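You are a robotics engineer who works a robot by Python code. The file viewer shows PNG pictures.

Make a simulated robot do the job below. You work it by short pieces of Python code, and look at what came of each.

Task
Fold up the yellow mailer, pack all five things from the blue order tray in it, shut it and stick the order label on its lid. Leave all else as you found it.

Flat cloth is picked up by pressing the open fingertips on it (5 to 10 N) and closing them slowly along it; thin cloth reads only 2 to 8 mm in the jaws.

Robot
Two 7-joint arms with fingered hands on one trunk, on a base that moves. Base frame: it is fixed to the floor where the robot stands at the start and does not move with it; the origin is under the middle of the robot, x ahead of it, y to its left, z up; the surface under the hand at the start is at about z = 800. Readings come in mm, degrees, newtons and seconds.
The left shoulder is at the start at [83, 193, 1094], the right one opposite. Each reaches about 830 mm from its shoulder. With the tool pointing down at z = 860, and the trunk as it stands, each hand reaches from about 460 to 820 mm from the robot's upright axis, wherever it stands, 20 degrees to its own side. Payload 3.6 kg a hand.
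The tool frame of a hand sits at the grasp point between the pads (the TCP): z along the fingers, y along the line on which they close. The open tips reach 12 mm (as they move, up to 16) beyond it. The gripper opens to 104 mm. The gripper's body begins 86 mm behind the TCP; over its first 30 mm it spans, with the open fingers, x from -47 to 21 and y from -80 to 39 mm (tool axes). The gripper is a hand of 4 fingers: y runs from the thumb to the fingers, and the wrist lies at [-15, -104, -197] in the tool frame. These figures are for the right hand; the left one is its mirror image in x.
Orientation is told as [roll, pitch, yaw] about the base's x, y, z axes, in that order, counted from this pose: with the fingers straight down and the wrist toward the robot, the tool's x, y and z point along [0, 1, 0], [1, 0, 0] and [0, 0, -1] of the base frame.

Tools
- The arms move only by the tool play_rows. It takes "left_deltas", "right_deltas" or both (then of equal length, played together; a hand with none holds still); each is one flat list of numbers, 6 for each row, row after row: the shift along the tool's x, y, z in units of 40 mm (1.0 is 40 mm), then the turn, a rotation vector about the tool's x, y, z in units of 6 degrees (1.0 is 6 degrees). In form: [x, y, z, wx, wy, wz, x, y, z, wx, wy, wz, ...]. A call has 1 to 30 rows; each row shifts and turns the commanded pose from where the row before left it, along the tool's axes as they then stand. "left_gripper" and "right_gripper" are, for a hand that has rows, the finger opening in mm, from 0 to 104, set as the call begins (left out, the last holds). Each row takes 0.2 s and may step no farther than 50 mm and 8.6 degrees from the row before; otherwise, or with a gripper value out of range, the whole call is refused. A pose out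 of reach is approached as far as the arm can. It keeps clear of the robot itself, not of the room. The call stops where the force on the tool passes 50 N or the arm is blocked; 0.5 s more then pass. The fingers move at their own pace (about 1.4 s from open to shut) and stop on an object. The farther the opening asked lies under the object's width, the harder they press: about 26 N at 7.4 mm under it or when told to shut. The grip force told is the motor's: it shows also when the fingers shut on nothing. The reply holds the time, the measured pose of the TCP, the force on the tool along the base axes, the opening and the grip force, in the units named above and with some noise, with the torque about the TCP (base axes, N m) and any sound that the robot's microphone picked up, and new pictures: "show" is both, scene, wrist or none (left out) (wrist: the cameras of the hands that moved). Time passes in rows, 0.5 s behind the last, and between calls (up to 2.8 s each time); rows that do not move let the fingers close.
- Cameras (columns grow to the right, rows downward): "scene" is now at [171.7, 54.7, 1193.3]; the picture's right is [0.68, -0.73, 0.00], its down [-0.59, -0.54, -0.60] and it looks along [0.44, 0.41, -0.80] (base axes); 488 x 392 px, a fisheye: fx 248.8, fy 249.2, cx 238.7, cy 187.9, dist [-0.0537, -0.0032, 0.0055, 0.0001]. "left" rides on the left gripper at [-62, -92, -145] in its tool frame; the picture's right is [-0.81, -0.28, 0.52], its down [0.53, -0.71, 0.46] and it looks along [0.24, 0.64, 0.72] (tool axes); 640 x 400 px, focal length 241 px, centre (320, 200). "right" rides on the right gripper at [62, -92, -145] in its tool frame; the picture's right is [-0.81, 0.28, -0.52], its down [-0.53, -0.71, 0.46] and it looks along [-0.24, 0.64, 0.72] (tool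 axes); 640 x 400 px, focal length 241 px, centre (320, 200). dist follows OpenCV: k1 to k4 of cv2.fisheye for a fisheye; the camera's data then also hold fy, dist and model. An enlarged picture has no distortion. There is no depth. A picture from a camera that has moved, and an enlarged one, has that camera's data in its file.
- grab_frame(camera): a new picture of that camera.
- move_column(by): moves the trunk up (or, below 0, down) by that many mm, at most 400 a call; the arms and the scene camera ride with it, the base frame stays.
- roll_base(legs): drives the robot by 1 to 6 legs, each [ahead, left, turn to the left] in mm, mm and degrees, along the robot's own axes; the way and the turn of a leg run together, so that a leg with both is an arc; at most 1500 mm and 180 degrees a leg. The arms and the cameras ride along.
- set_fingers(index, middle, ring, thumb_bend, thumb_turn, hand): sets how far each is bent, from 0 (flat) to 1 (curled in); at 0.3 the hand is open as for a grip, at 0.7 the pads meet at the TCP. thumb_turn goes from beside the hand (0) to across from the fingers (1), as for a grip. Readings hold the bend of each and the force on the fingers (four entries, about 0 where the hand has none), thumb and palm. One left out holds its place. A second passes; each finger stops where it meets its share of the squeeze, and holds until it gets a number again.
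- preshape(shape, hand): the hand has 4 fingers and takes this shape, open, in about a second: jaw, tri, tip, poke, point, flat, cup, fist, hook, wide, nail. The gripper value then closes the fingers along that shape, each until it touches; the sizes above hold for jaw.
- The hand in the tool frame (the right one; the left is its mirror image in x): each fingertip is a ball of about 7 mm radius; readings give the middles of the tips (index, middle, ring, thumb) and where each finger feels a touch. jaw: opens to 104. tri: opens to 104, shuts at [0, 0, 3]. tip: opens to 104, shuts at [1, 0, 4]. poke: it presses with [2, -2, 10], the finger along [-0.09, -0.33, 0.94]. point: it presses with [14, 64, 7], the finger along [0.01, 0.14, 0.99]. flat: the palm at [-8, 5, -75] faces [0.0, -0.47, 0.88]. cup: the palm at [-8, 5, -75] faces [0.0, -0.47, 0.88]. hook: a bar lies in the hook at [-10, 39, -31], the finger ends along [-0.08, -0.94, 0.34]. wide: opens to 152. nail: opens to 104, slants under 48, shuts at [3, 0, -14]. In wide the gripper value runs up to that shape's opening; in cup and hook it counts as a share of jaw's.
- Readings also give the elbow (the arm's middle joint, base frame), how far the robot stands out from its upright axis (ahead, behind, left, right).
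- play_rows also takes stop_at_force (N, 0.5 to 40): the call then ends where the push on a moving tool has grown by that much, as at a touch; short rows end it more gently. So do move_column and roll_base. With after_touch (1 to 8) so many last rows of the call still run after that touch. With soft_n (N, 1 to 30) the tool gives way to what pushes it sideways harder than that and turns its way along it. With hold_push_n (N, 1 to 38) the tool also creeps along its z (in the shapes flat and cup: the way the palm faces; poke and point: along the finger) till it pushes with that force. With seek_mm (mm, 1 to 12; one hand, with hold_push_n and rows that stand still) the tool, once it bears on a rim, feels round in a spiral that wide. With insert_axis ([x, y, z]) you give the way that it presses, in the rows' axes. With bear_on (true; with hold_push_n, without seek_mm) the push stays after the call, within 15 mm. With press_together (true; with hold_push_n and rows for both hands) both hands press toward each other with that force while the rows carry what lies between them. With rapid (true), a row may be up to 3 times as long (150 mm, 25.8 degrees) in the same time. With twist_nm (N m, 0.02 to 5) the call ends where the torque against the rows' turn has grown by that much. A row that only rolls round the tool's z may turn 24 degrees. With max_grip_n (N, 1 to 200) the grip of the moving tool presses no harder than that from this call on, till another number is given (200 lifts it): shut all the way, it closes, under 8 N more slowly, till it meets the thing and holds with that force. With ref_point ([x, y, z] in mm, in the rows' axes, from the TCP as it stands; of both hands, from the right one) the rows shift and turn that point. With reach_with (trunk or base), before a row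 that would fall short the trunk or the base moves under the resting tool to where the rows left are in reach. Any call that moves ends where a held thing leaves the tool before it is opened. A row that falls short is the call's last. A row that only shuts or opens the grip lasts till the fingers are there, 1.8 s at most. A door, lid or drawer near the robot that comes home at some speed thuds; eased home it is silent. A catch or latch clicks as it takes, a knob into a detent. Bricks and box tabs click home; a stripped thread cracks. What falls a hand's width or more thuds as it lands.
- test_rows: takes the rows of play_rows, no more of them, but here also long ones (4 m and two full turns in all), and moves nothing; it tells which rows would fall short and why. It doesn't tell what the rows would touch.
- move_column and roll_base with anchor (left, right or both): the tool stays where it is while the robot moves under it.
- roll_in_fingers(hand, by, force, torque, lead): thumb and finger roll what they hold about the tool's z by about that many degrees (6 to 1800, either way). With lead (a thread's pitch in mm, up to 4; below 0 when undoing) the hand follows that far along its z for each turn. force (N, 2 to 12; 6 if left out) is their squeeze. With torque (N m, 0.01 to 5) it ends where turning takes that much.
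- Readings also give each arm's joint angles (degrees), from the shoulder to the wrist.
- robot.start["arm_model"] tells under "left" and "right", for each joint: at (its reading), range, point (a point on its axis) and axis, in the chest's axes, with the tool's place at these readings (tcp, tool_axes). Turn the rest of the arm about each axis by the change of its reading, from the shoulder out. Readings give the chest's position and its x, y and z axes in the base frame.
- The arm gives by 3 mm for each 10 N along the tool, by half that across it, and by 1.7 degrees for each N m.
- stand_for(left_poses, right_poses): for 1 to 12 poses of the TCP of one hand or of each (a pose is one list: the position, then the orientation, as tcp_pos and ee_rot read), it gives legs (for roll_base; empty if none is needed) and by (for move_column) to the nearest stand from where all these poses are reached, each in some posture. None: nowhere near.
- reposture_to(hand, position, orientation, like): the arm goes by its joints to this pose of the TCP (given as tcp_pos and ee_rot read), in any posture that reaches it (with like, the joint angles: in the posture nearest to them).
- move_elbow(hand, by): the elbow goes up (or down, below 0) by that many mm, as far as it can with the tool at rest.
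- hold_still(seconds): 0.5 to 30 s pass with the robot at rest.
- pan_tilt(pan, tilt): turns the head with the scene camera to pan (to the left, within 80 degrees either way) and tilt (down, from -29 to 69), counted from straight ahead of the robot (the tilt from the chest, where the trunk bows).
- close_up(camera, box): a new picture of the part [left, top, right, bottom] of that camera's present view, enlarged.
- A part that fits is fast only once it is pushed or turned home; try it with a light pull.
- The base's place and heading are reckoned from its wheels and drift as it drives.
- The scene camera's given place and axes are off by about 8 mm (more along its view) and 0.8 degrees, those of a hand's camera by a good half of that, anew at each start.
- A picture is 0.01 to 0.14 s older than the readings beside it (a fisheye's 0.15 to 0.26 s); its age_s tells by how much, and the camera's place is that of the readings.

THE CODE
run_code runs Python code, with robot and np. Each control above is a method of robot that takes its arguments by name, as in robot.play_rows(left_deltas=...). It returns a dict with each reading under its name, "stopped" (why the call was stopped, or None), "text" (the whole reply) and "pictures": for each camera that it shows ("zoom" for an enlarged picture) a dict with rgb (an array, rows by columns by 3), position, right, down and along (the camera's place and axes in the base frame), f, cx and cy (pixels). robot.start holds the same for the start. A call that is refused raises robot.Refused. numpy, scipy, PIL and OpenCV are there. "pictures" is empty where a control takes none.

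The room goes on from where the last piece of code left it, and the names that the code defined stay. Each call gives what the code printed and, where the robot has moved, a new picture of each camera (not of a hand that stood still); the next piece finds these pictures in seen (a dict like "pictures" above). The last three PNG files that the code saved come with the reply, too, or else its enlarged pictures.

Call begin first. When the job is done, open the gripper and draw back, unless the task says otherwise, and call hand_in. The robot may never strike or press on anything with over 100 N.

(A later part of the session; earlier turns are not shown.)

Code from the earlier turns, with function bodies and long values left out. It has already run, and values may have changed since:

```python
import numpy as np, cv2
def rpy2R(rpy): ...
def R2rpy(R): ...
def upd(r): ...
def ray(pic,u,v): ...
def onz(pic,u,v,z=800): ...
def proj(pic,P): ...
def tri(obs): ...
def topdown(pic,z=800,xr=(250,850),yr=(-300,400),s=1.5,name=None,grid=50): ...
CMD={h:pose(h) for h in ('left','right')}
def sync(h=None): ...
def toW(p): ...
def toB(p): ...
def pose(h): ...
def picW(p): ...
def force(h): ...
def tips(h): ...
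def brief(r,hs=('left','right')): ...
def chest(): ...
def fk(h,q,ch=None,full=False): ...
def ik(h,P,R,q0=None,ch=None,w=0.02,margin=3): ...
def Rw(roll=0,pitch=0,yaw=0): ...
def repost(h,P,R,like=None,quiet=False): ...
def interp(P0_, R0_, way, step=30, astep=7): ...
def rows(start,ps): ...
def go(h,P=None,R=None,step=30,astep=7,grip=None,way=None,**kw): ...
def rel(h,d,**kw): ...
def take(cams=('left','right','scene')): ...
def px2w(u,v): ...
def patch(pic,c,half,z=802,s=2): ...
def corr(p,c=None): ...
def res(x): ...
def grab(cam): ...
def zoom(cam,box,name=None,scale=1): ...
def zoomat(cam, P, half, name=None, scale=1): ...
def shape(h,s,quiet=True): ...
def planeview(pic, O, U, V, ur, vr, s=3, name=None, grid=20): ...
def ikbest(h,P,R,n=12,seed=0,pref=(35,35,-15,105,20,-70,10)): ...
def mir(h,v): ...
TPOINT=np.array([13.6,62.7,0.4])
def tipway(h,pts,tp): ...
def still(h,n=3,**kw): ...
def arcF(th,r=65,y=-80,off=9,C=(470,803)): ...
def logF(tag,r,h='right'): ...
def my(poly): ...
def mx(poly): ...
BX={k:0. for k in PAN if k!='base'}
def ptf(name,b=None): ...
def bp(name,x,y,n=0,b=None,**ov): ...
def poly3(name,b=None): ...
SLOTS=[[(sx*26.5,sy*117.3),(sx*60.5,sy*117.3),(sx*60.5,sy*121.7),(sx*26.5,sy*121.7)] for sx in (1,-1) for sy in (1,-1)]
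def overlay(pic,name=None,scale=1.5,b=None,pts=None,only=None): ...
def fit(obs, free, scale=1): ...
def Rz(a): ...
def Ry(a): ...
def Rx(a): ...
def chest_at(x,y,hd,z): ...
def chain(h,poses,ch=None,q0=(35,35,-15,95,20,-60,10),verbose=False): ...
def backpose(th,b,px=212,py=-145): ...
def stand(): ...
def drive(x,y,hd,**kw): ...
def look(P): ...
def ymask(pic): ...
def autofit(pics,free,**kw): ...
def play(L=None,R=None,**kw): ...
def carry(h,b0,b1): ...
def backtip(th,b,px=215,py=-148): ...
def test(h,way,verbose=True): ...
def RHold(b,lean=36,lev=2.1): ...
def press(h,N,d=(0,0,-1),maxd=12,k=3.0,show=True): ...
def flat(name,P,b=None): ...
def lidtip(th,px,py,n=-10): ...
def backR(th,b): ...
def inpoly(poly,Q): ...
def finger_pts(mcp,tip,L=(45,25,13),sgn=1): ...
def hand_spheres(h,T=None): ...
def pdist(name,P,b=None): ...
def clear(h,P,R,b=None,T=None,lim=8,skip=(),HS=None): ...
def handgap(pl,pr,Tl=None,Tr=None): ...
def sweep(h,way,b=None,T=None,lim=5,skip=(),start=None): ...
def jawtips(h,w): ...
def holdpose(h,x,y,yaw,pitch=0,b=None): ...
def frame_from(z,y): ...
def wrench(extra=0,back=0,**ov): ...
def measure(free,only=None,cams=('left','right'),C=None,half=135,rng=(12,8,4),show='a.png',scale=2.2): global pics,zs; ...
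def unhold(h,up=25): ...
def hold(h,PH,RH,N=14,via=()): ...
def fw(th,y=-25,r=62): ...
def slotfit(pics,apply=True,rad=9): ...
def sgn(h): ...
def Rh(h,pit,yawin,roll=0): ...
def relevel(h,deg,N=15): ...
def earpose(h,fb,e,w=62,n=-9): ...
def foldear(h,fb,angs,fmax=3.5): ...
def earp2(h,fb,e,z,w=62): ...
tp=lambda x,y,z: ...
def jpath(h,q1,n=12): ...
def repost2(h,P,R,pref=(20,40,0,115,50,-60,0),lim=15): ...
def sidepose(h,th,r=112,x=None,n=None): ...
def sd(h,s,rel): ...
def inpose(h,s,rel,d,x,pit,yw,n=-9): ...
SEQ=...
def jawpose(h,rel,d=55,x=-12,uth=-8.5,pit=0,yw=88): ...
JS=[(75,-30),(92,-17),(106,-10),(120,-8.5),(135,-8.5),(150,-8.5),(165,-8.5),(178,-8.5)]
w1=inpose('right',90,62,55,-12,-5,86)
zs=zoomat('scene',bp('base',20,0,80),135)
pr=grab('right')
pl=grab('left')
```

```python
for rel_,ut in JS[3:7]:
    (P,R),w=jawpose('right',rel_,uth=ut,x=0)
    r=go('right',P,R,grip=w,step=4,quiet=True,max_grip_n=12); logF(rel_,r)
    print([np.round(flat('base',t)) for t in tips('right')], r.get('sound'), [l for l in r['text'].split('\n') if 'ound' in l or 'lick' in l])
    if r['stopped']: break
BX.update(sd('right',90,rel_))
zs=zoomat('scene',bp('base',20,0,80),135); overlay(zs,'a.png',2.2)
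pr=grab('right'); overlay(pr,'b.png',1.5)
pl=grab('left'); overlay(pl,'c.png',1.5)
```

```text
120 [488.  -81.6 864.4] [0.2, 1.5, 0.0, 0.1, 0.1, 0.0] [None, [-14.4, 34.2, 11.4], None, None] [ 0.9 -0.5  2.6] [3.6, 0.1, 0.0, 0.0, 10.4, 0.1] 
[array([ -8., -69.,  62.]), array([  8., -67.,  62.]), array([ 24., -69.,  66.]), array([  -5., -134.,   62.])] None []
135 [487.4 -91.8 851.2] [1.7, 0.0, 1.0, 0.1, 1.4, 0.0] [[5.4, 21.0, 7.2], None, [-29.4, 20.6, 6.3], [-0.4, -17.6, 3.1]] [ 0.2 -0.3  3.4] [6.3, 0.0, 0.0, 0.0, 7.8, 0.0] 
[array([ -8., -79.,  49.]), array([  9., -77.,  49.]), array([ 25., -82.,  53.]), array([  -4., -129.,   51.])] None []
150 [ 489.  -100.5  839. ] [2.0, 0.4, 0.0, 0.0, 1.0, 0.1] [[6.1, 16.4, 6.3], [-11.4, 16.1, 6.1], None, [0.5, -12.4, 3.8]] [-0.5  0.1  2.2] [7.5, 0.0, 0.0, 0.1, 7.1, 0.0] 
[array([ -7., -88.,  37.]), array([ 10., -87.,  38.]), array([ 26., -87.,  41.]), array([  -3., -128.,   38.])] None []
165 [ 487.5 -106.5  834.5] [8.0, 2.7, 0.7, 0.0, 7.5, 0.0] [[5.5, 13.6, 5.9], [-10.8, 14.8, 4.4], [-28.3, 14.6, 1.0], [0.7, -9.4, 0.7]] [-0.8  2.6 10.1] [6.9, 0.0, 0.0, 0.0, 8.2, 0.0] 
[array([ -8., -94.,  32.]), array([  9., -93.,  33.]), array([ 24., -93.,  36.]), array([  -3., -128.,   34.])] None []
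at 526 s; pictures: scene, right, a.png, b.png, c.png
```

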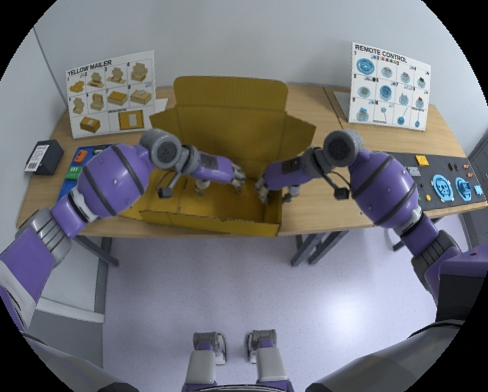

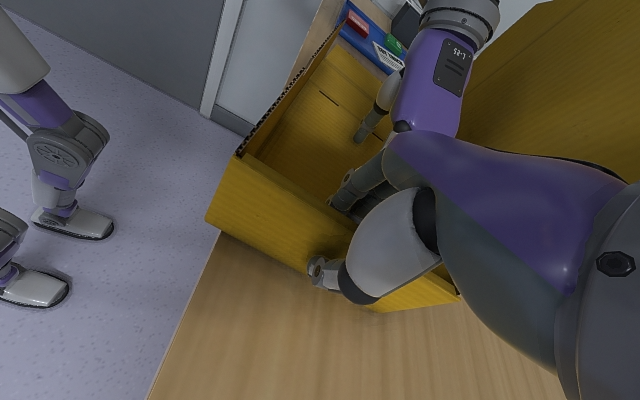

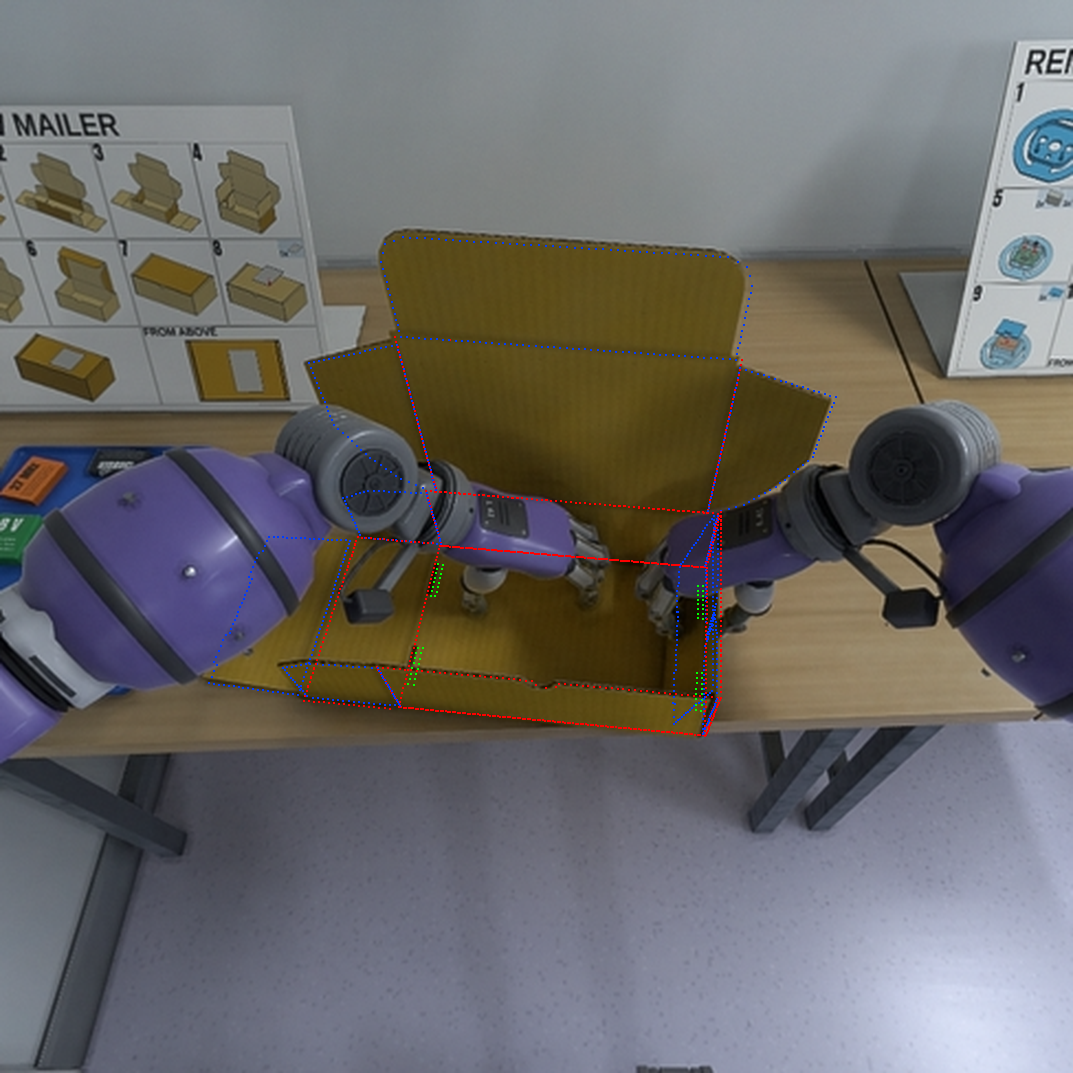

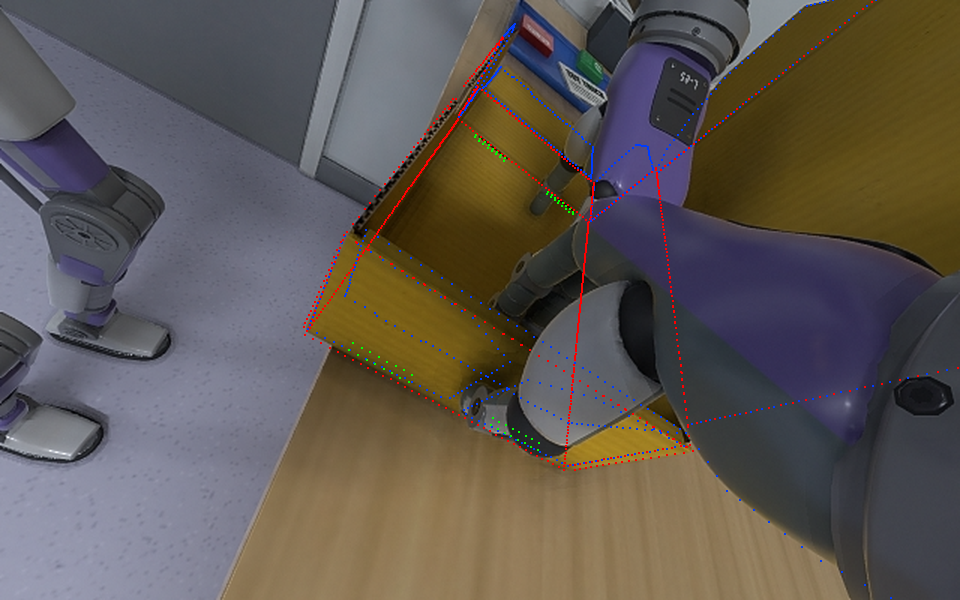

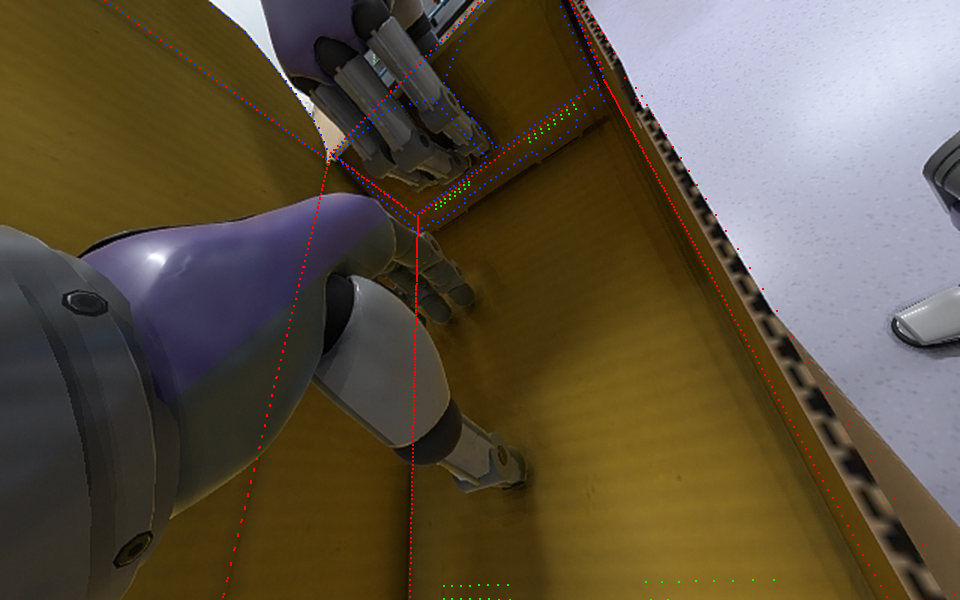

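```python
print(CMD['right'][0],pose('right')[0])
P,R=CMD['right']; P2=P.copy(); P2[2]=834
def snd(r): 
    t=r['text']; return [l for l in t.replace('. ','.\n').split('\n') if any(k in l.lower() for k in ('click','thud','sound','crack','microph'))]
r=go('right',P2+[0,-2,0],R,grip=14,step=1.5,quiet=True,max_grip_n=15); logF('a',r); print([np.round(flat('base',t)) for t in tips('right')],snd(r))
r=go('right',P2+[0,-5,0],R,grip=6,step=1,quiet=True,max_grip_n=18); logF('b',r); print([np.round(flat('base',t)) for t in tips('right')],snd(r))
print(r['text'])
```

```text
[ 492.  -127.6  834.8] [ 492.4 -125.9  837.9]
a [ 487.9 -106.9  834.3] [10.5, 4.4, 2.1, 0.0, 10.0, 0.0] [[6.1, 14.5, 5.8], [-11.2, 15.0, 5.5], [-28.1, 14.1, 1.4], [1.0, -9.3, 1.7]] [-0.3  5.8 11.9] [8.9, 0.0, 0.0, 0.0, 6.7, 0.0] 
[array([ -8., -94.,  32.]), array([  9., -94.,  33.]), array([ 26., -95.,  36.]), array([  -3., -128.,   34.])] []
b [ 489.5 -106.3  834.8] [13.6, 6.0, 2.9, 0.1, 11.2, 0.0] [[5.8, 16.8, 5.0], [-9.9, 15.6, 4.8], [-27.7, 15.3, 1.1], [1.4, -8.4, 1.2]] [-0.4  9.5 10.1] [6.5, 0.0, 0.1, 0.0, 9.1, 0.1] 
[array([ -6., -93.,  33.]), array([ 10., -94.,  34.]), array([ 27., -95.,  37.]), array([  -3., -127.,   35.])] []
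clock: 527.8
left_tcp_pos: [471.0, 122.9, 815.8]
left_ee_rot: [7.4, -0.5, -58.8]
left_force: [1.9, -2.1, 15.3]
left_still pressing with: 15
left_torque: [0.03, 0.17, -0.09]
left_grip_width: 79.1
left_grasp_force: 0.0
left_shape: jaw
left_bend: [0.39, 0.39, 0.39, 0.4, 0.98]
left_finger forces: [6.5, 0.0, 0.1, 0.0, 9.1, 0.1]
left_fingertips: [[-5.9, 47.5, 4.1], [10.7, 46.8, 4.4], [27.7, 46.6, 0.1], [-0.1, -47.7, 3.0]]
left_touch: [[-9.6, 52.3, 10.0], -, -, [-4.2, -53.5, 9.3]]
left_joint angles: [58.9, 28.9, -60.7, 87.9, 67.6, -54.7, -45.7]
left_elbow: [139.0, 297.4, 1042.2]
right_tcp_pos: [487.9, -23.1, 838.5]
right_ee_rot: [-0.1, -0.9, 105.4]
right_force: [-3.3, 8.9, 10.1]
right_torque: [0.15, 0.02, 0.07]
right_grip_width: 24.7
right_grasp_force: 17.8
right_shape: jaw
right_bend: [0.61, 0.6, 0.61, 0.62, 1.0]
right_finger forces: [13.6, 6.0, 2.9, 0.1, 11.2, 0.0]
right_fingertips: [[5.3, 20.3, 4.0], [-10.3, 20.7, 2.4], [-27.5, 20.1, 0.0], [0.9, -12.8, 1.1]]
right_touch: [[5.8, 16.8, 5.0], [-9.9, 15.6, 4.8], [-27.7, 15.3, 1.1], [1.4, -8.4, 1.2]]
right_joint angles: [40.6, 38.8, -34.8, 101.1, 71.5, -69.7, -49.1]
right_elbow: [369.2, -364.3, 1022.6]
right joints allow a turn about the tool's z of: [170.0, -160.0]
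trunk travel left (down, up): [-477.0, 59.0]
robot x, y, heading: [63.6, -95.8, 25.7]
stands out: [505.0, 260.0, 399.0, 453.0]
chest position: [83.0, -83.4, 1259.2]
chest axes: [[0.85, 0.411, -0.3294], [-0.4355, 0.9002, -0.0008], [0.2962, 0.1441, 0.9442]]
head pan, tilt: [-3.5, 58.0]
at 528 s; pictures: scene
```

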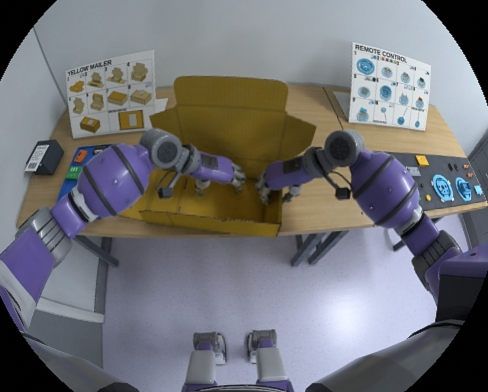

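```python
P,R=CMD['right']; P=P.copy()
for i in range(5):
    P=P+[0,0.5 if i<4 else 0,1.5]
    r=go('right',P,R,step=1,quiet=True); logF(i,r); print('   ',[np.round(flat('base',t)) for t in tips('right')],r['right_grip_width'],snd(r))
    if force('right')[2]<-2 or snd(r): break
pl=zoom('left',[180,0,460,200],'c.png',1.5)
```

```text
0 [ 489.4 -106.4  834.9] [13.3, 6.3, 2.8, 0.1, 10.8, 0.0] [[5.8, 16.5, 5.5], [-11.1, 15.4, 4.9], [-27.3, 15.2, 0.8], [1.4, -8.3, 1.2]] [-0.8 10.4  6.7] [6.1, 0.1, 0.0, 0.1, 9.6, 0.0] 
    [array([ -6., -94.,  33.]), array([  9., -94.,  33.]), array([ 27., -95.,  37.]), array([  -3., -127.,   35.])] 25.3 []
1 [ 489.  -107.3  836.3] [12.0, 5.5, 2.5, 0.0, 10.4, 0.0] [[5.8, 14.2, 5.1], [-10.9, 16.2, 4.4], [-26.3, 14.6, 1.3], [0.8, -7.8, 1.3]] [1.4 8.9 3.8] [8.2, 0.0, 0.0, 0.0, 7.7, 0.0] 
    [array([ -6., -94.,  34.]), array([  9., -94.,  33.]), array([ 27., -94.,  38.]), array([  -3., -127.,   35.])] 24.9 []
2 [ 487.5 -108.9  836.7] [11.0, 4.9, 2.4, 0.0, 9.7, 0.1] [[6.6, 14.9, 4.9], [-10.6, 15.7, 5.6], [-26.4, 15.3, 1.3], [-0.1, -7.8, 1.6]] [0.3 8.3 1.3] [6.8, 0.1, 0.1, 0.0, 8.3, 0.0] 
    [array([ -8., -96.,  34.]), array([  8., -96.,  34.]), array([ 25., -96.,  38.]), array([  -4., -128.,   36.])] 24.9 []
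3 [ 487.5 -108.9  836.8] [10.3, 4.5, 2.2, 0.1, 9.5, 0.0] [[5.5, 14.9, 4.9], [-10.9, 16.0, 5.0], [-27.2, 14.9, 0.8], [1.6, -7.4, 0.6]] [ 0.7  7.7 -1.3] [6.4, 0.0, 0.0, 0.0, 9.4, 0.0] 
    [array([ -8., -96.,  35.]), array([  8., -96.,  34.]), array([ 25., -96.,  38.]), array([  -4., -128.,   36.])] 24.8 []
4 [ 487.3 -109.7  837.5] [10.2, 4.8, 2.0, 0.0, 10.3, 0.0] [[6.4, 14.1, 5.2], [-11.3, 14.6, 5.0], [-27.2, 14.2, 1.3], [-0.1, -8.3, 2.6]] [ 1.7  7.6 -2.9] [7.4, 0.0, 0.0, 0.1, 7.8, 0.1] 
    [array([ -8., -97.,  35.]), array([  9., -97.,  35.]), array([ 24., -97.,  38.]), array([  -3., -129.,   36.])] 22.1 []
at 532 s; pictures: scene, c.png
```

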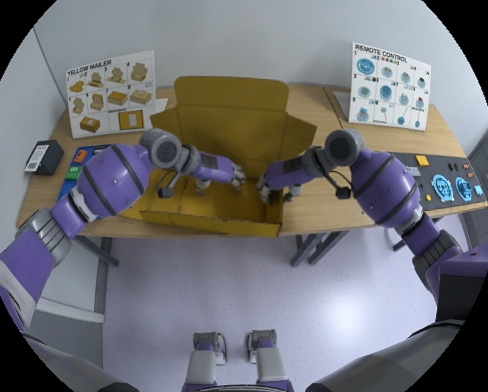

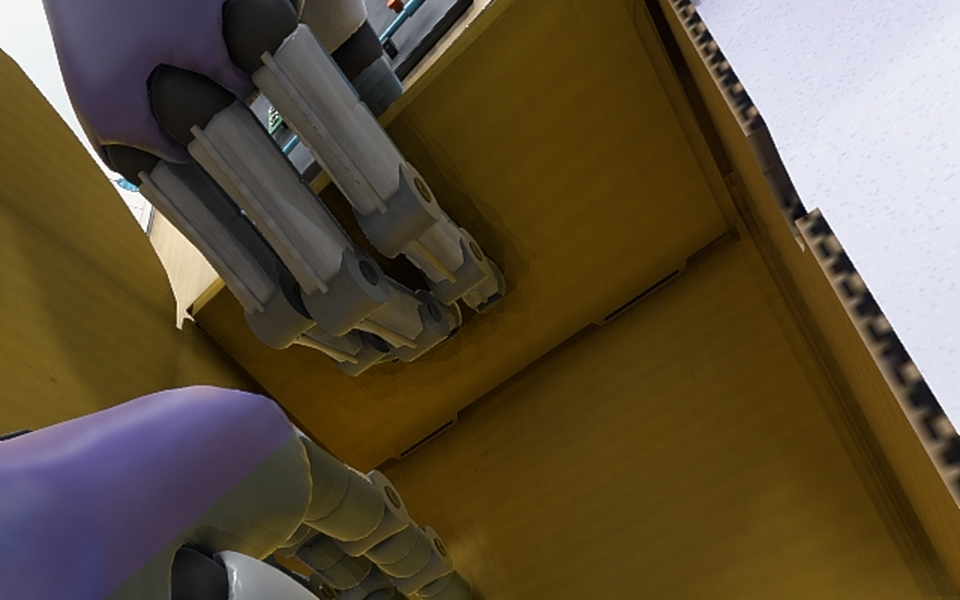

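```python
P,R=CMD['right']; P=P.copy()
for i in range(4):
    P=P+[0,-0.7,1.0 if force('right')[2]>-5 else 0]
    r=go('right',P,R,step=0.5,quiet=True,grip=0,max_grip_n=24); logF(i,r); print('   ',[np.round(flat('base',t)) for t in tips('right')],r['right_grip_width'],snd(r))
    if snd(r) or r['right_grip_width']<9: break
pl=zoom('left',[180,0,460,200],'c.png',1.5)
```

```text
0 [ 488.9 -112.1  837.3] [12.5, 5.3, 1.7, 0.0, 15.2, 0.0] [[4.1, 12.0, 3.8], [-11.6, 12.0, 4.2], [-28.4, 11.9, -0.1], [-0.3, -7.6, 1.6]] [-0.5  5.3 -1.4] [5.5, 0.1, 0.0, 0.1, 10.1, 0.1] 
    [array([ -6., -99.,  35.]), array([ 10., -99.,  34.]), array([  26., -100.,   39.]), array([  -3., -128.,   36.])] 19.3 []
1 [ 488.2 -112.7  837.2] [12.1, 4.8, 1.6, 0.0, 14.1, 0.1] [[3.6, 11.8, 4.4], [-11.9, 13.0, 4.5], [-28.1, 10.8, -0.2], [-0.4, -6.2, 2.2]] [-0.3  5.2 -5. ] [7.4, 0.0, 0.1, 0.0, 7.7, 0.1] 
    [array([  -7., -100.,   35.]), array([  9., -99.,  34.]), array([  25., -100.,   39.]), array([  -4., -127.,   36.])] 18.4 []
2 [ 485.4 -115.1  838.9] [13.0, 6.0, 1.0, 0.1, 15.1, 0.1] [[6.5, 10.2, 4.5], [-10.4, 9.8, 4.4], [-28.2, 9.9, 0.5], [0.8, -5.2, 1.9]] [ 2.9  4.6 -5.1] [10.3, 0.0, 0.0, 0.1, 6.1, 0.1] 
    [array([ -10., -102.,   37.]), array([  10., -102.,   35.]), array([  27., -101.,   40.]), array([  -3., -128.,   36.])] 15.4 []
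3 [ 484.5 -116.2  838.7] [12.1, 5.8, 1.4, 0.0, 14.0, 0.1] [[8.2, 9.7, 4.5], [-10.3, 10.2, 3.0], [-28.2, 10.0, 0.4], [1.2, -4.7, 1.2]] [ 0.2  6.1 -4.2] [4.0, 0.0, 0.1, 0.0, 10.1, 0.0] 
    [array([ -11., -103.,   36.]), array([   9., -103.,   35.]), array([  25., -104.,   39.]), array([  -4., -129.,   36.])] 15.2 []
at 537 s; pictures: scene, right, c.png
```

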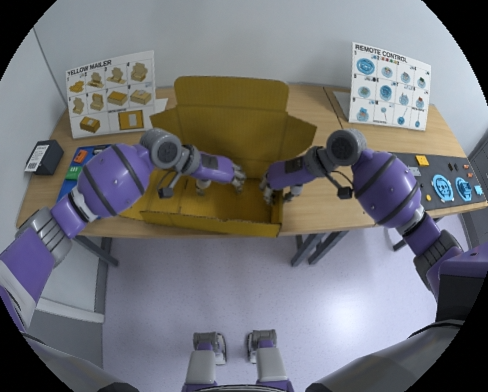

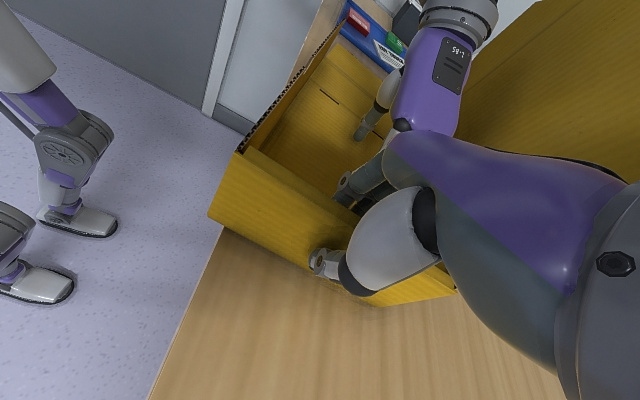

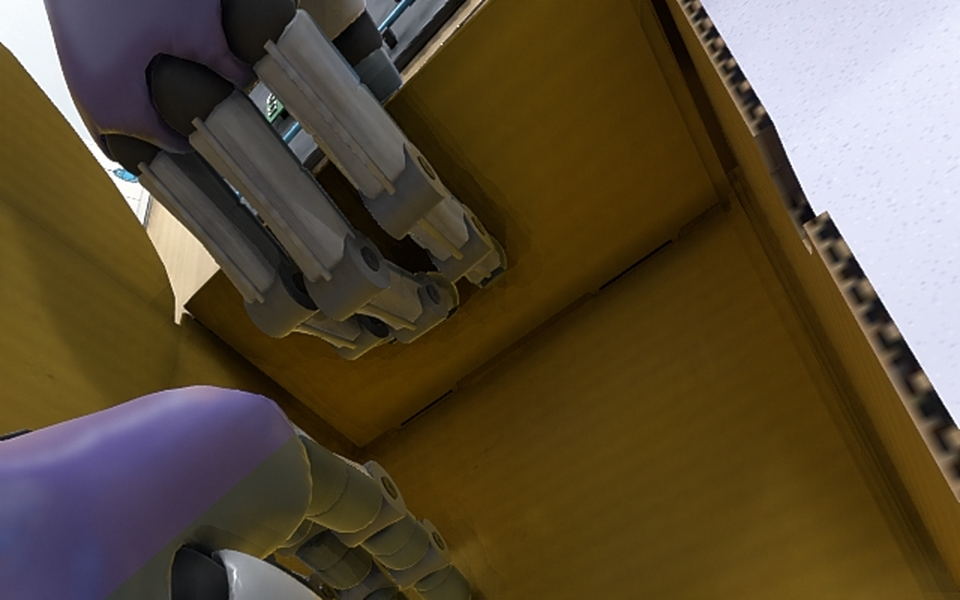

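```python
P,R=CMD['right']; P=P.copy()
for i in range(5):
    P=P+[0,-0.7,0.7 if force('right')[2]>-4 else 0]
    r=go('right',P,R,step=0.25,quiet=True,grip=0,max_grip_n=200); logF(i,r); print('   ',[np.round(flat('base',t)) for t in tips('right')],r['right_grip_width'],r['right_grasp_force'],snd(r))
    if snd(r) or r['right_grip_width']<8: break
pl=zoom('left',[180,0,460,200],'c.png',1.5)
```

```text
0 [ 484.2 -122.7  838.7] [15.4, 5.7, 0.5, 0.1, 17.6, 0.0] [[8.0, 5.8, 2.2], [-10.5, 6.8, 2.5], [-26.2, 7.4, -1.6], [0.6, -3.0, 1.8]] [ 2.5  3.9 -5.4] [8.6, 0.1, 0.0, 0.0, 5.8, 0.0] 
    [array([ -11., -110.,   36.]), array([   9., -109.,   37.]), array([  25., -108.,   40.]), array([  -4., -129.,   37.])] 8.9 25.7 []
1 [ 484.4 -122.7  838.7] [16.1, 5.5, 1.4, 0.0, 18.1, 0.0] [[9.4, 6.2, 3.1], [-11.5, 7.7, 2.2], [-27.2, 7.3, -1.3], [2.3, -3.4, 1.4]] [ 2.   4.7 -4.5] [7.4, 0.0, 0.0, 0.0, 7.6, 0.0] 
    [array([ -11., -110.,   36.]), array([   9., -110.,   37.]), array([  25., -108.,   40.]), array([  -3., -128.,   37.])] 8.7 26.2 []
2 [ 483.9 -123.1  838.8] [15.7, 5.6, 1.9, 0.0, 17.6, 0.1] [[9.2, 5.9, 3.1], [-11.0, 7.0, 2.3], [-27.5, 6.8, -1.1], [1.8, -3.5, 1.5]] [ 1.4  5.4 -5.8] [7.4, 0.0, 0.0, 0.0, 6.4, 0.1] 
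    [array([ -11., -110.,   37.]), array([   9., -110.,   37.]), array([  24., -109.,   41.]), array([  -4., -129.,   37.])] 8.8 26.2 []
3 [ 485.6 -123.4  836.7] [14.9, 5.5, 2.7, 0.1, 16.9, 0.0] [[7.2, 5.9, 2.7], [-10.5, 7.2, 3.1], [-27.1, 7.3, -0.2], [0.5, -3.5, 2.1]] [ 0.5  5.8 -5.4] [7.3, 0.1, 0.0, 0.0, 6.7, 0.0] 
    [array([ -10., -111.,   34.]), array([   8., -110.,   36.]), array([  24., -109.,   39.]), array([  -4., -129.,   36.])] 8.7 26.5 []
4 [ 485.5 -123.5  836.7] [15.1, 5.6, 2.6, 0.1, 16.9, 0.0] [[6.5, 6.5, 2.3], [-9.9, 7.0, 2.9], [-27.2, 7.1, -0.6], [1.1, -2.6, 1.5]] [ 0.6  6.7 -5.6] [7.4, 0.0, 0.0, 0.0, 6.0, 0.1] 
    [array([ -10., -111.,   34.]), array([   8., -110.,   36.]), array([  24., -109.,   39.]), array([  -4., -129.,   36.])] 8.6 25.9 []
at 542 s; pictures: scene, right, c.png
```

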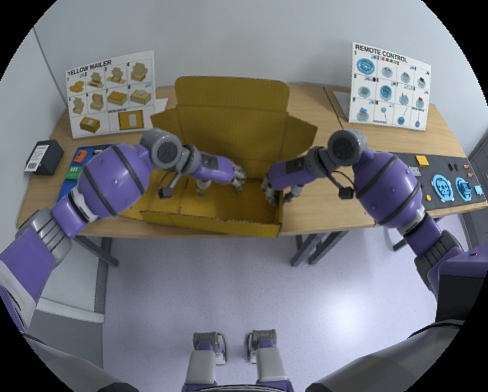

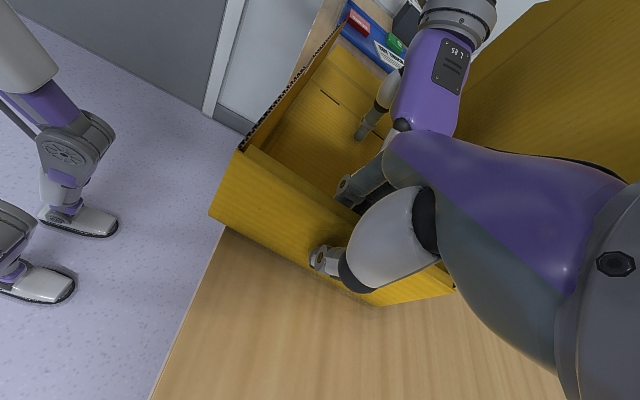

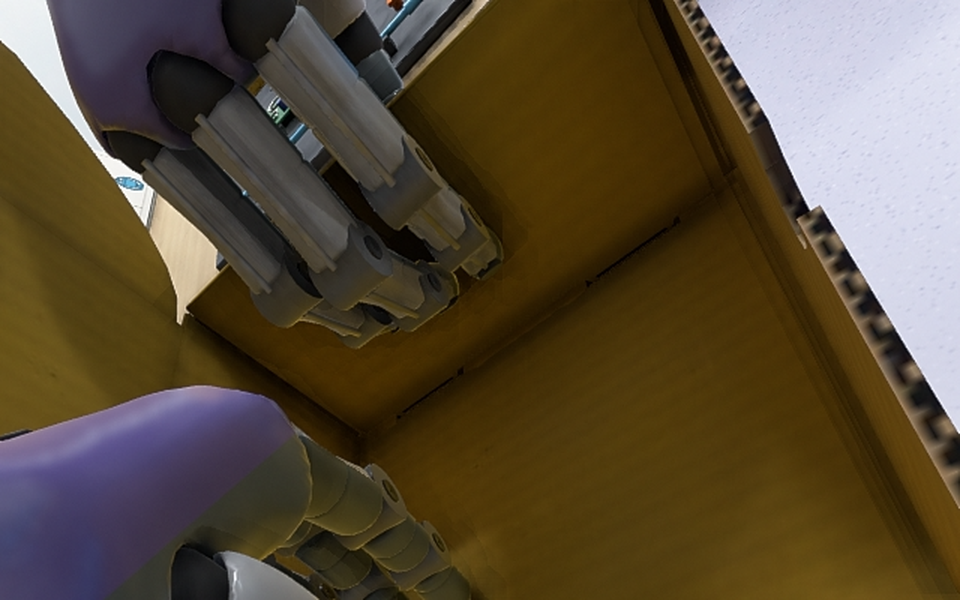

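```python
K0=set(r.keys()); print(sorted(K0))
P,R=CMD['right']; P=P.copy()
for i in range(6):
    P=P+[0,0.8 if force('right')[1]>2 else 0,-1.5]
    r=go('right',P,R,step=0.75,quiet=True); logF(i,r); print('   ',[np.round(flat('base',t)) for t in tips('right')],r['right_grip_width'],r['right_grasp_force'],snd(r),{k:r[k] for k in r if k not in K0})
    if force('right')[2]>8: break
pl=zoom('left',[240,40,400,160],'c.png',1.5)
```

```text
['chest axes', 'chest position', 'clock', 'head pan, tilt', 'left_bend', 'left_ee_rot', 'left_elbow', 'left_finger forces', 'left_fingertips', 'left_force', 'left_grasp_force', 'left_grip_width', 'left_joint angles', 'left_shape', 'left_still pressing with', 'left_tcp_pos', 'left_torque', 'left_touch', 'pictures', "right joints allow a turn about the tool's z of", 'right_bend', 'right_ee_rot', 'right_elbow', 'right_finger forces', 'right_fingertips', 'right_force', 'right_grasp_force', 'right_grip_width', 'right_joint angles', 'right_shape', 'right_tcp_pos', 'right_torque', 'right_touch', 'robot x, y, heading', 'stands out', 'stopped', 'text', 'trunk travel left (down, up)']
0 [ 485.6 -123.6  836.6] [15.3, 5.7, 2.8, 0.1, 17.0, 0.0] [[7.5, 5.4, 3.4], [-9.7, 8.0, 3.2], [-26.9, 6.7, -1.1], [1.4, -2.9, 2.1]] [ 0.8  6.6 -3.8] [7.3, 0.0, 0.1, 0.0, 7.2, 0.1] 
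    [array([ -10., -111.,   34.]), array([   7., -110.,   35.]), array([  24., -110.,   39.]), array([  -4., -129.,   36.])] 8.6 26.1 [] {}
1 [ 485.7 -123.3  836.2] [15.0, 5.6, 2.5, 0.0, 19.5, 0.0] [[6.4, 5.1, 3.1], [-10.5, 5.8, 3.0], [-26.1, 6.6, -2.4], [1.0, -2.9, 2.1]] [-0.6  3.   2. ] [7.0, 0.0, 0.1, 0.0, 8.5, 0.0] 
    [array([  -9., -111.,   34.]), array([   7., -110.,   34.]), array([  23., -110.,   39.]), array([  -4., -129.,   35.])] 8.6 25.7 [] {}
2 [ 485.9 -123.8  835.8] [15.1, 5.5, 2.2, 0.0, 20.6, 0.1] [[7.8, 6.6, 2.8], [-9.4, 6.0, 3.0], [-26.5, 6.2, -1.8], [1.0, -3.8, 1.8]] [-0.   1.9  3.8] [5.0, 0.1, 0.0, 0.0, 8.8, 0.0] 
    [array([  -9., -111.,   34.]), array([   7., -110.,   34.]), array([  24., -110.,   39.]), array([  -4., -130.,   35.])] 8.6 25.7 [] {}
3 [ 485.8 -123.7  835.6] [15.4, 5.7, 2.2, 0.1, 21.0, 0.1] [[6.8, 5.5, 2.3], [-10.5, 6.7, 3.4], [-26.8, 6.2, -2.3], [1.0, -4.1, 2.0]] [-0.8  2.4  6.2] [8.5, 0.1, 0.1, 0.0, 8.5, 0.0] 
    [array([  -9., -111.,   33.]), array([   7., -110.,   34.]), array([  23., -111.,   39.]), array([  -4., -129.,   35.])] 8.7 26.4 [] {}
4 [ 486.  -123.9  837.3] [15.0, 5.3, 1.9, 0.1, 22.6, 0.0] [[7.4, 5.4, 3.0], [-10.0, 5.7, 2.6], [-27.5, 6.4, -1.6], [0.7, -3.6, 2.0]] [-1.7 -0.4 10.6] [8.5, 0.0, 0.0, 0.1, 7.8, 0.0] 
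    [array([  -9., -111.,   35.]), array([   7., -111.,   34.]), array([  23., -110.,   40.]), array([  -4., -129.,   35.])] 8.8 25.9 [] {}
at 546 s; pictures: scene, c.png
```

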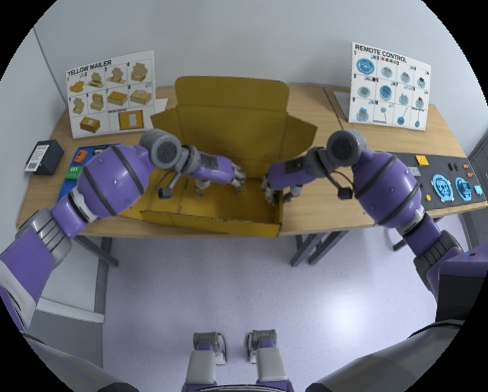

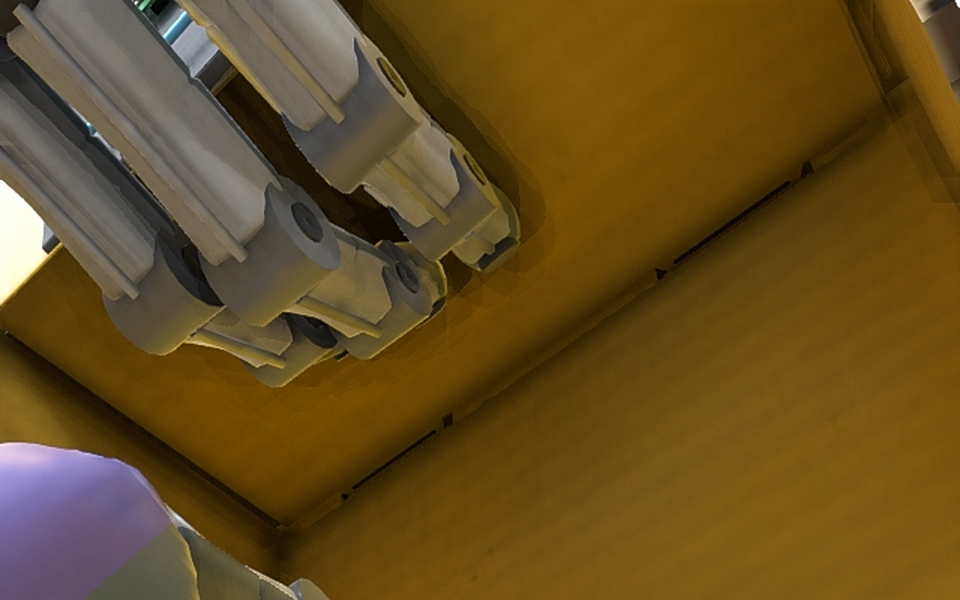

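```python
z1=zoomat('left',bp('base',-43.5,-116,0),22,'a.png',1.3)
z2=zoomat('left',bp('base',43.5,-116,0),22,'b.png',1.3)
print(z1['rgb'].shape, z1['position'])
for z_,x_ in ((z1,-43.5),(z2,43.5)):
    print(proj(z_,np.array([bp('base',x_-18,-119.5,0),bp('base',x_+18,-119.5,0),bp('base',x_,-116.5,0),bp('base',x_,-116.5,3)]))*1.3)
print(SLOTS)
```

```text
(400, 640, 3) [422.3  88.8 944.6]
[[615.5  99.4]
 [232.1 375.4]
 [423.5 263.2]
 [405.4 236.6]]
[[566.3 137.6]
 [291.  335.8]
 [425.3 260.7]
 [404.2 242.4]]
[[(26.5, 117.3), (60.5, 117.3), (60.5, 121.7), (26.5, 121.7)], [(26.5, -117.3), (60.5, -117.3), (60.5, -121.7), (26.5, -121.7)], [(-26.5, 117.3), (-60.5, 117.3), (-60.5, 121.7), (-26.5, 121.7)], [(-26.5, -117.3), (-60.5, -117.3), (-60.5, -121.7), (-26.5, -121.7)]]
at 546 s; pictures: a.png, b.png
```

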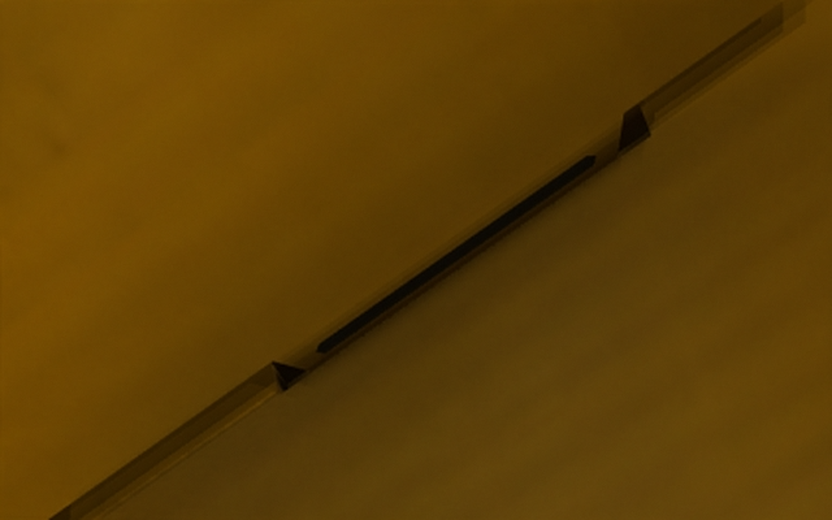

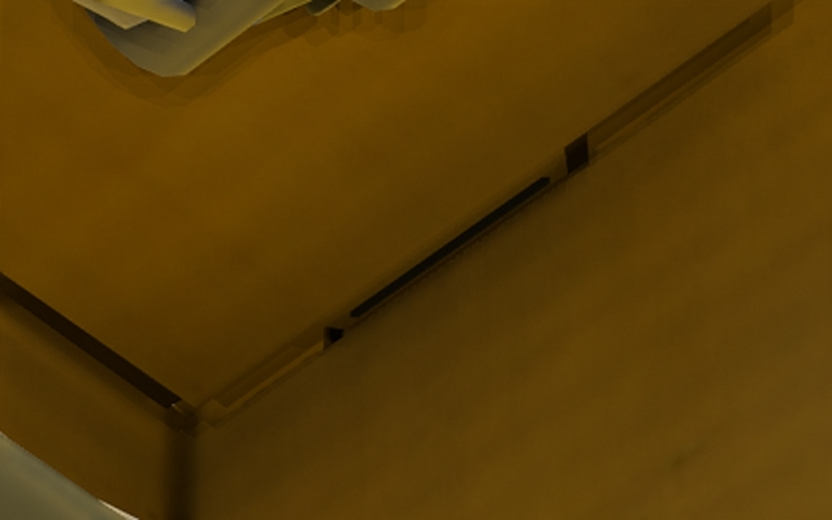

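```python
P,R=CMD['right']
r=go('right',P+[0,0,4],R,step=2,quiet=True); logF('up',r); print(snd(r))
for w in (14,24,40):
    r=still('right',3,grip=w,quiet=True); logF(w,r); print('   ',[np.round(flat('base',t)) for t in tips('right')],r['right_grip_width'],snd(r),{k:r[k] for k in r if k not in K0})
z1=zoomat('left',bp('base',-43.5,-116,0),22,'a.png',1.3)
pl=zoom('left',[180,0,460,200],'c.png',1.5)
```

```text
up [ 486.  -123.9  837.8] [14.7, 5.2, 2.0, 0.0, 21.1, 0.1] [[6.9, 5.6, 2.4], [-10.7, 6.4, 4.2], [-26.6, 6.9, -1.3], [1.8, -3.7, 2.1]] [-1.6  0.5  3.1] [6.5, 0.1, 0.0, 0.1, 6.2, 0.0] 
[]
14 [ 486.2 -121.6  836.8] [0.4, 0.3, 0.9, 0.0, 0.4, 0.0] [[7.2, 5.3, 3.3], [-10.2, 4.1, 3.2], [-27.1, 5.8, -2.7], [0.9, -5.0, 1.8]] [-0.8  0.9 -0.8] [8.7, 0.1, 0.0, 0.0, 6.7, 0.1] 
    [array([  -9., -109.,   35.]), array([   9., -108.,   35.]), array([  25., -109.,   40.]), array([  -3., -132.,   35.])] 14.4 ['heard: click, click'] {'left_mean force': [-0.06, -1.09, 15.1], 'right_mean force': [-0.63, 0.42, 0.7], 'heard': 'click, click'}
24 [ 486.9 -113.5  836.1] [0.1, 0.1, 0.1, 0.0, 0.2, 0.0] None [0.1 0.4 0. ] [8.6, 0.0, 0.0, 0.0, 7.3, 0.1] 
    [array([  -8., -101.,   34.]), array([   9., -101.,   34.]), array([  25., -101.,   38.]), array([  -4., -140.,   35.])] 25.7 [] {'left_mean force': [-0.35, -1.15, 15.73], 'right_mean force': [-0.4, 0.52, -0.04]}
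40 [ 487.7 -105.8  836.3] [0.0, 0.0, 0.0, 0.0, 0.0, 0.1] None [-0.2 -0.4  0.1] [9.0, 0.0, 0.1, 0.1, 7.4, 0.0] 
    [array([ -8., -93.,  34.]), array([  9., -93.,  34.]), array([ 26., -93.,  38.]), array([  -3., -148.,   34.])] 41.0 [] {'left_mean force': [-0.68, -1.03, 16.04], 'right_mean force': [-0.02, -0.01, 0.06]}
at 550 s; pictures: scene, right, a.png, c.png
```

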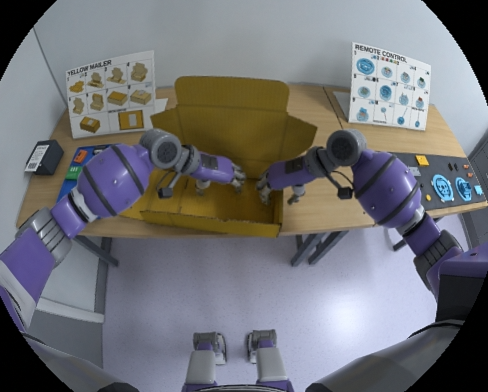

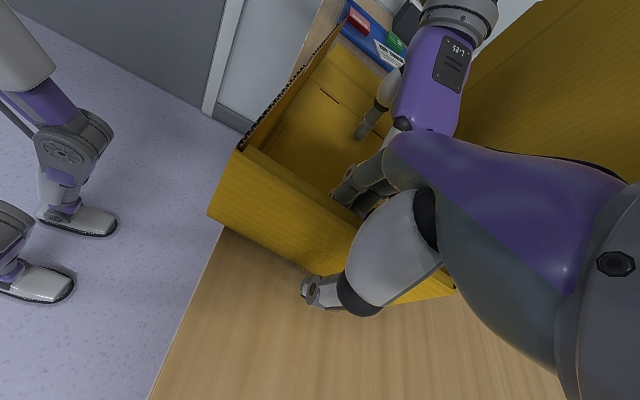

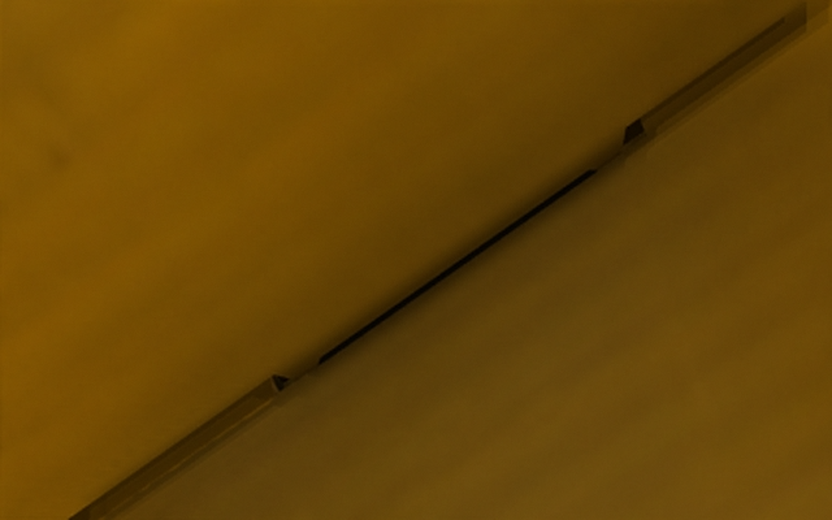

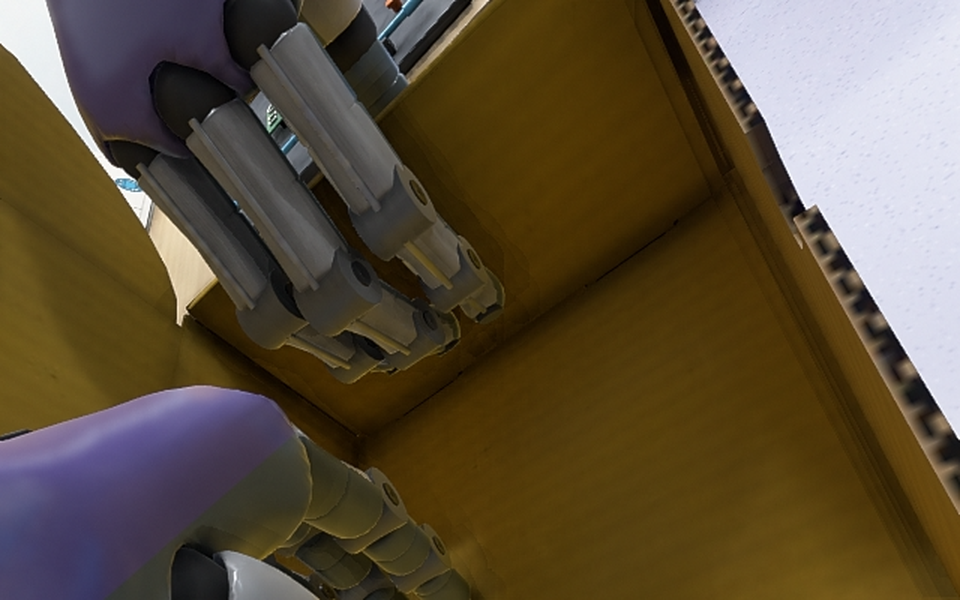

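```python
BX.update(sd('right',90,180)); BX.update(eFR=90,eBR=90,F=90,B=90); BX['cy']+=2.5
unhold('left',25)
P,R=CMD['left']; way=[(P+[-5,25,70],R),(P+[-20,90,130],R)]
print(sweep('left',way,lim=5), test('left',way))
r=go('left',way=way,step=20,quiet=True)
sync('right')
measure(['cx','cy','yaw'],half=135)
print({k:round(float(BX[k]),1) for k in ('cx','cy','yaw')})
overlay(pics['left'],'c.png',1.5)
```

```text
(resync left by 8.9 mm 0.6 deg)
every row is in reach
True True
{'cx': 497.7, 'cy': -11.1, 'yaw': -1.6} n 253 med 0.89
{'cx': 497.7, 'cy': -11.1, 'yaw': -1.6}
at 554 s; pictures: scene, left, a.png, c.png
```

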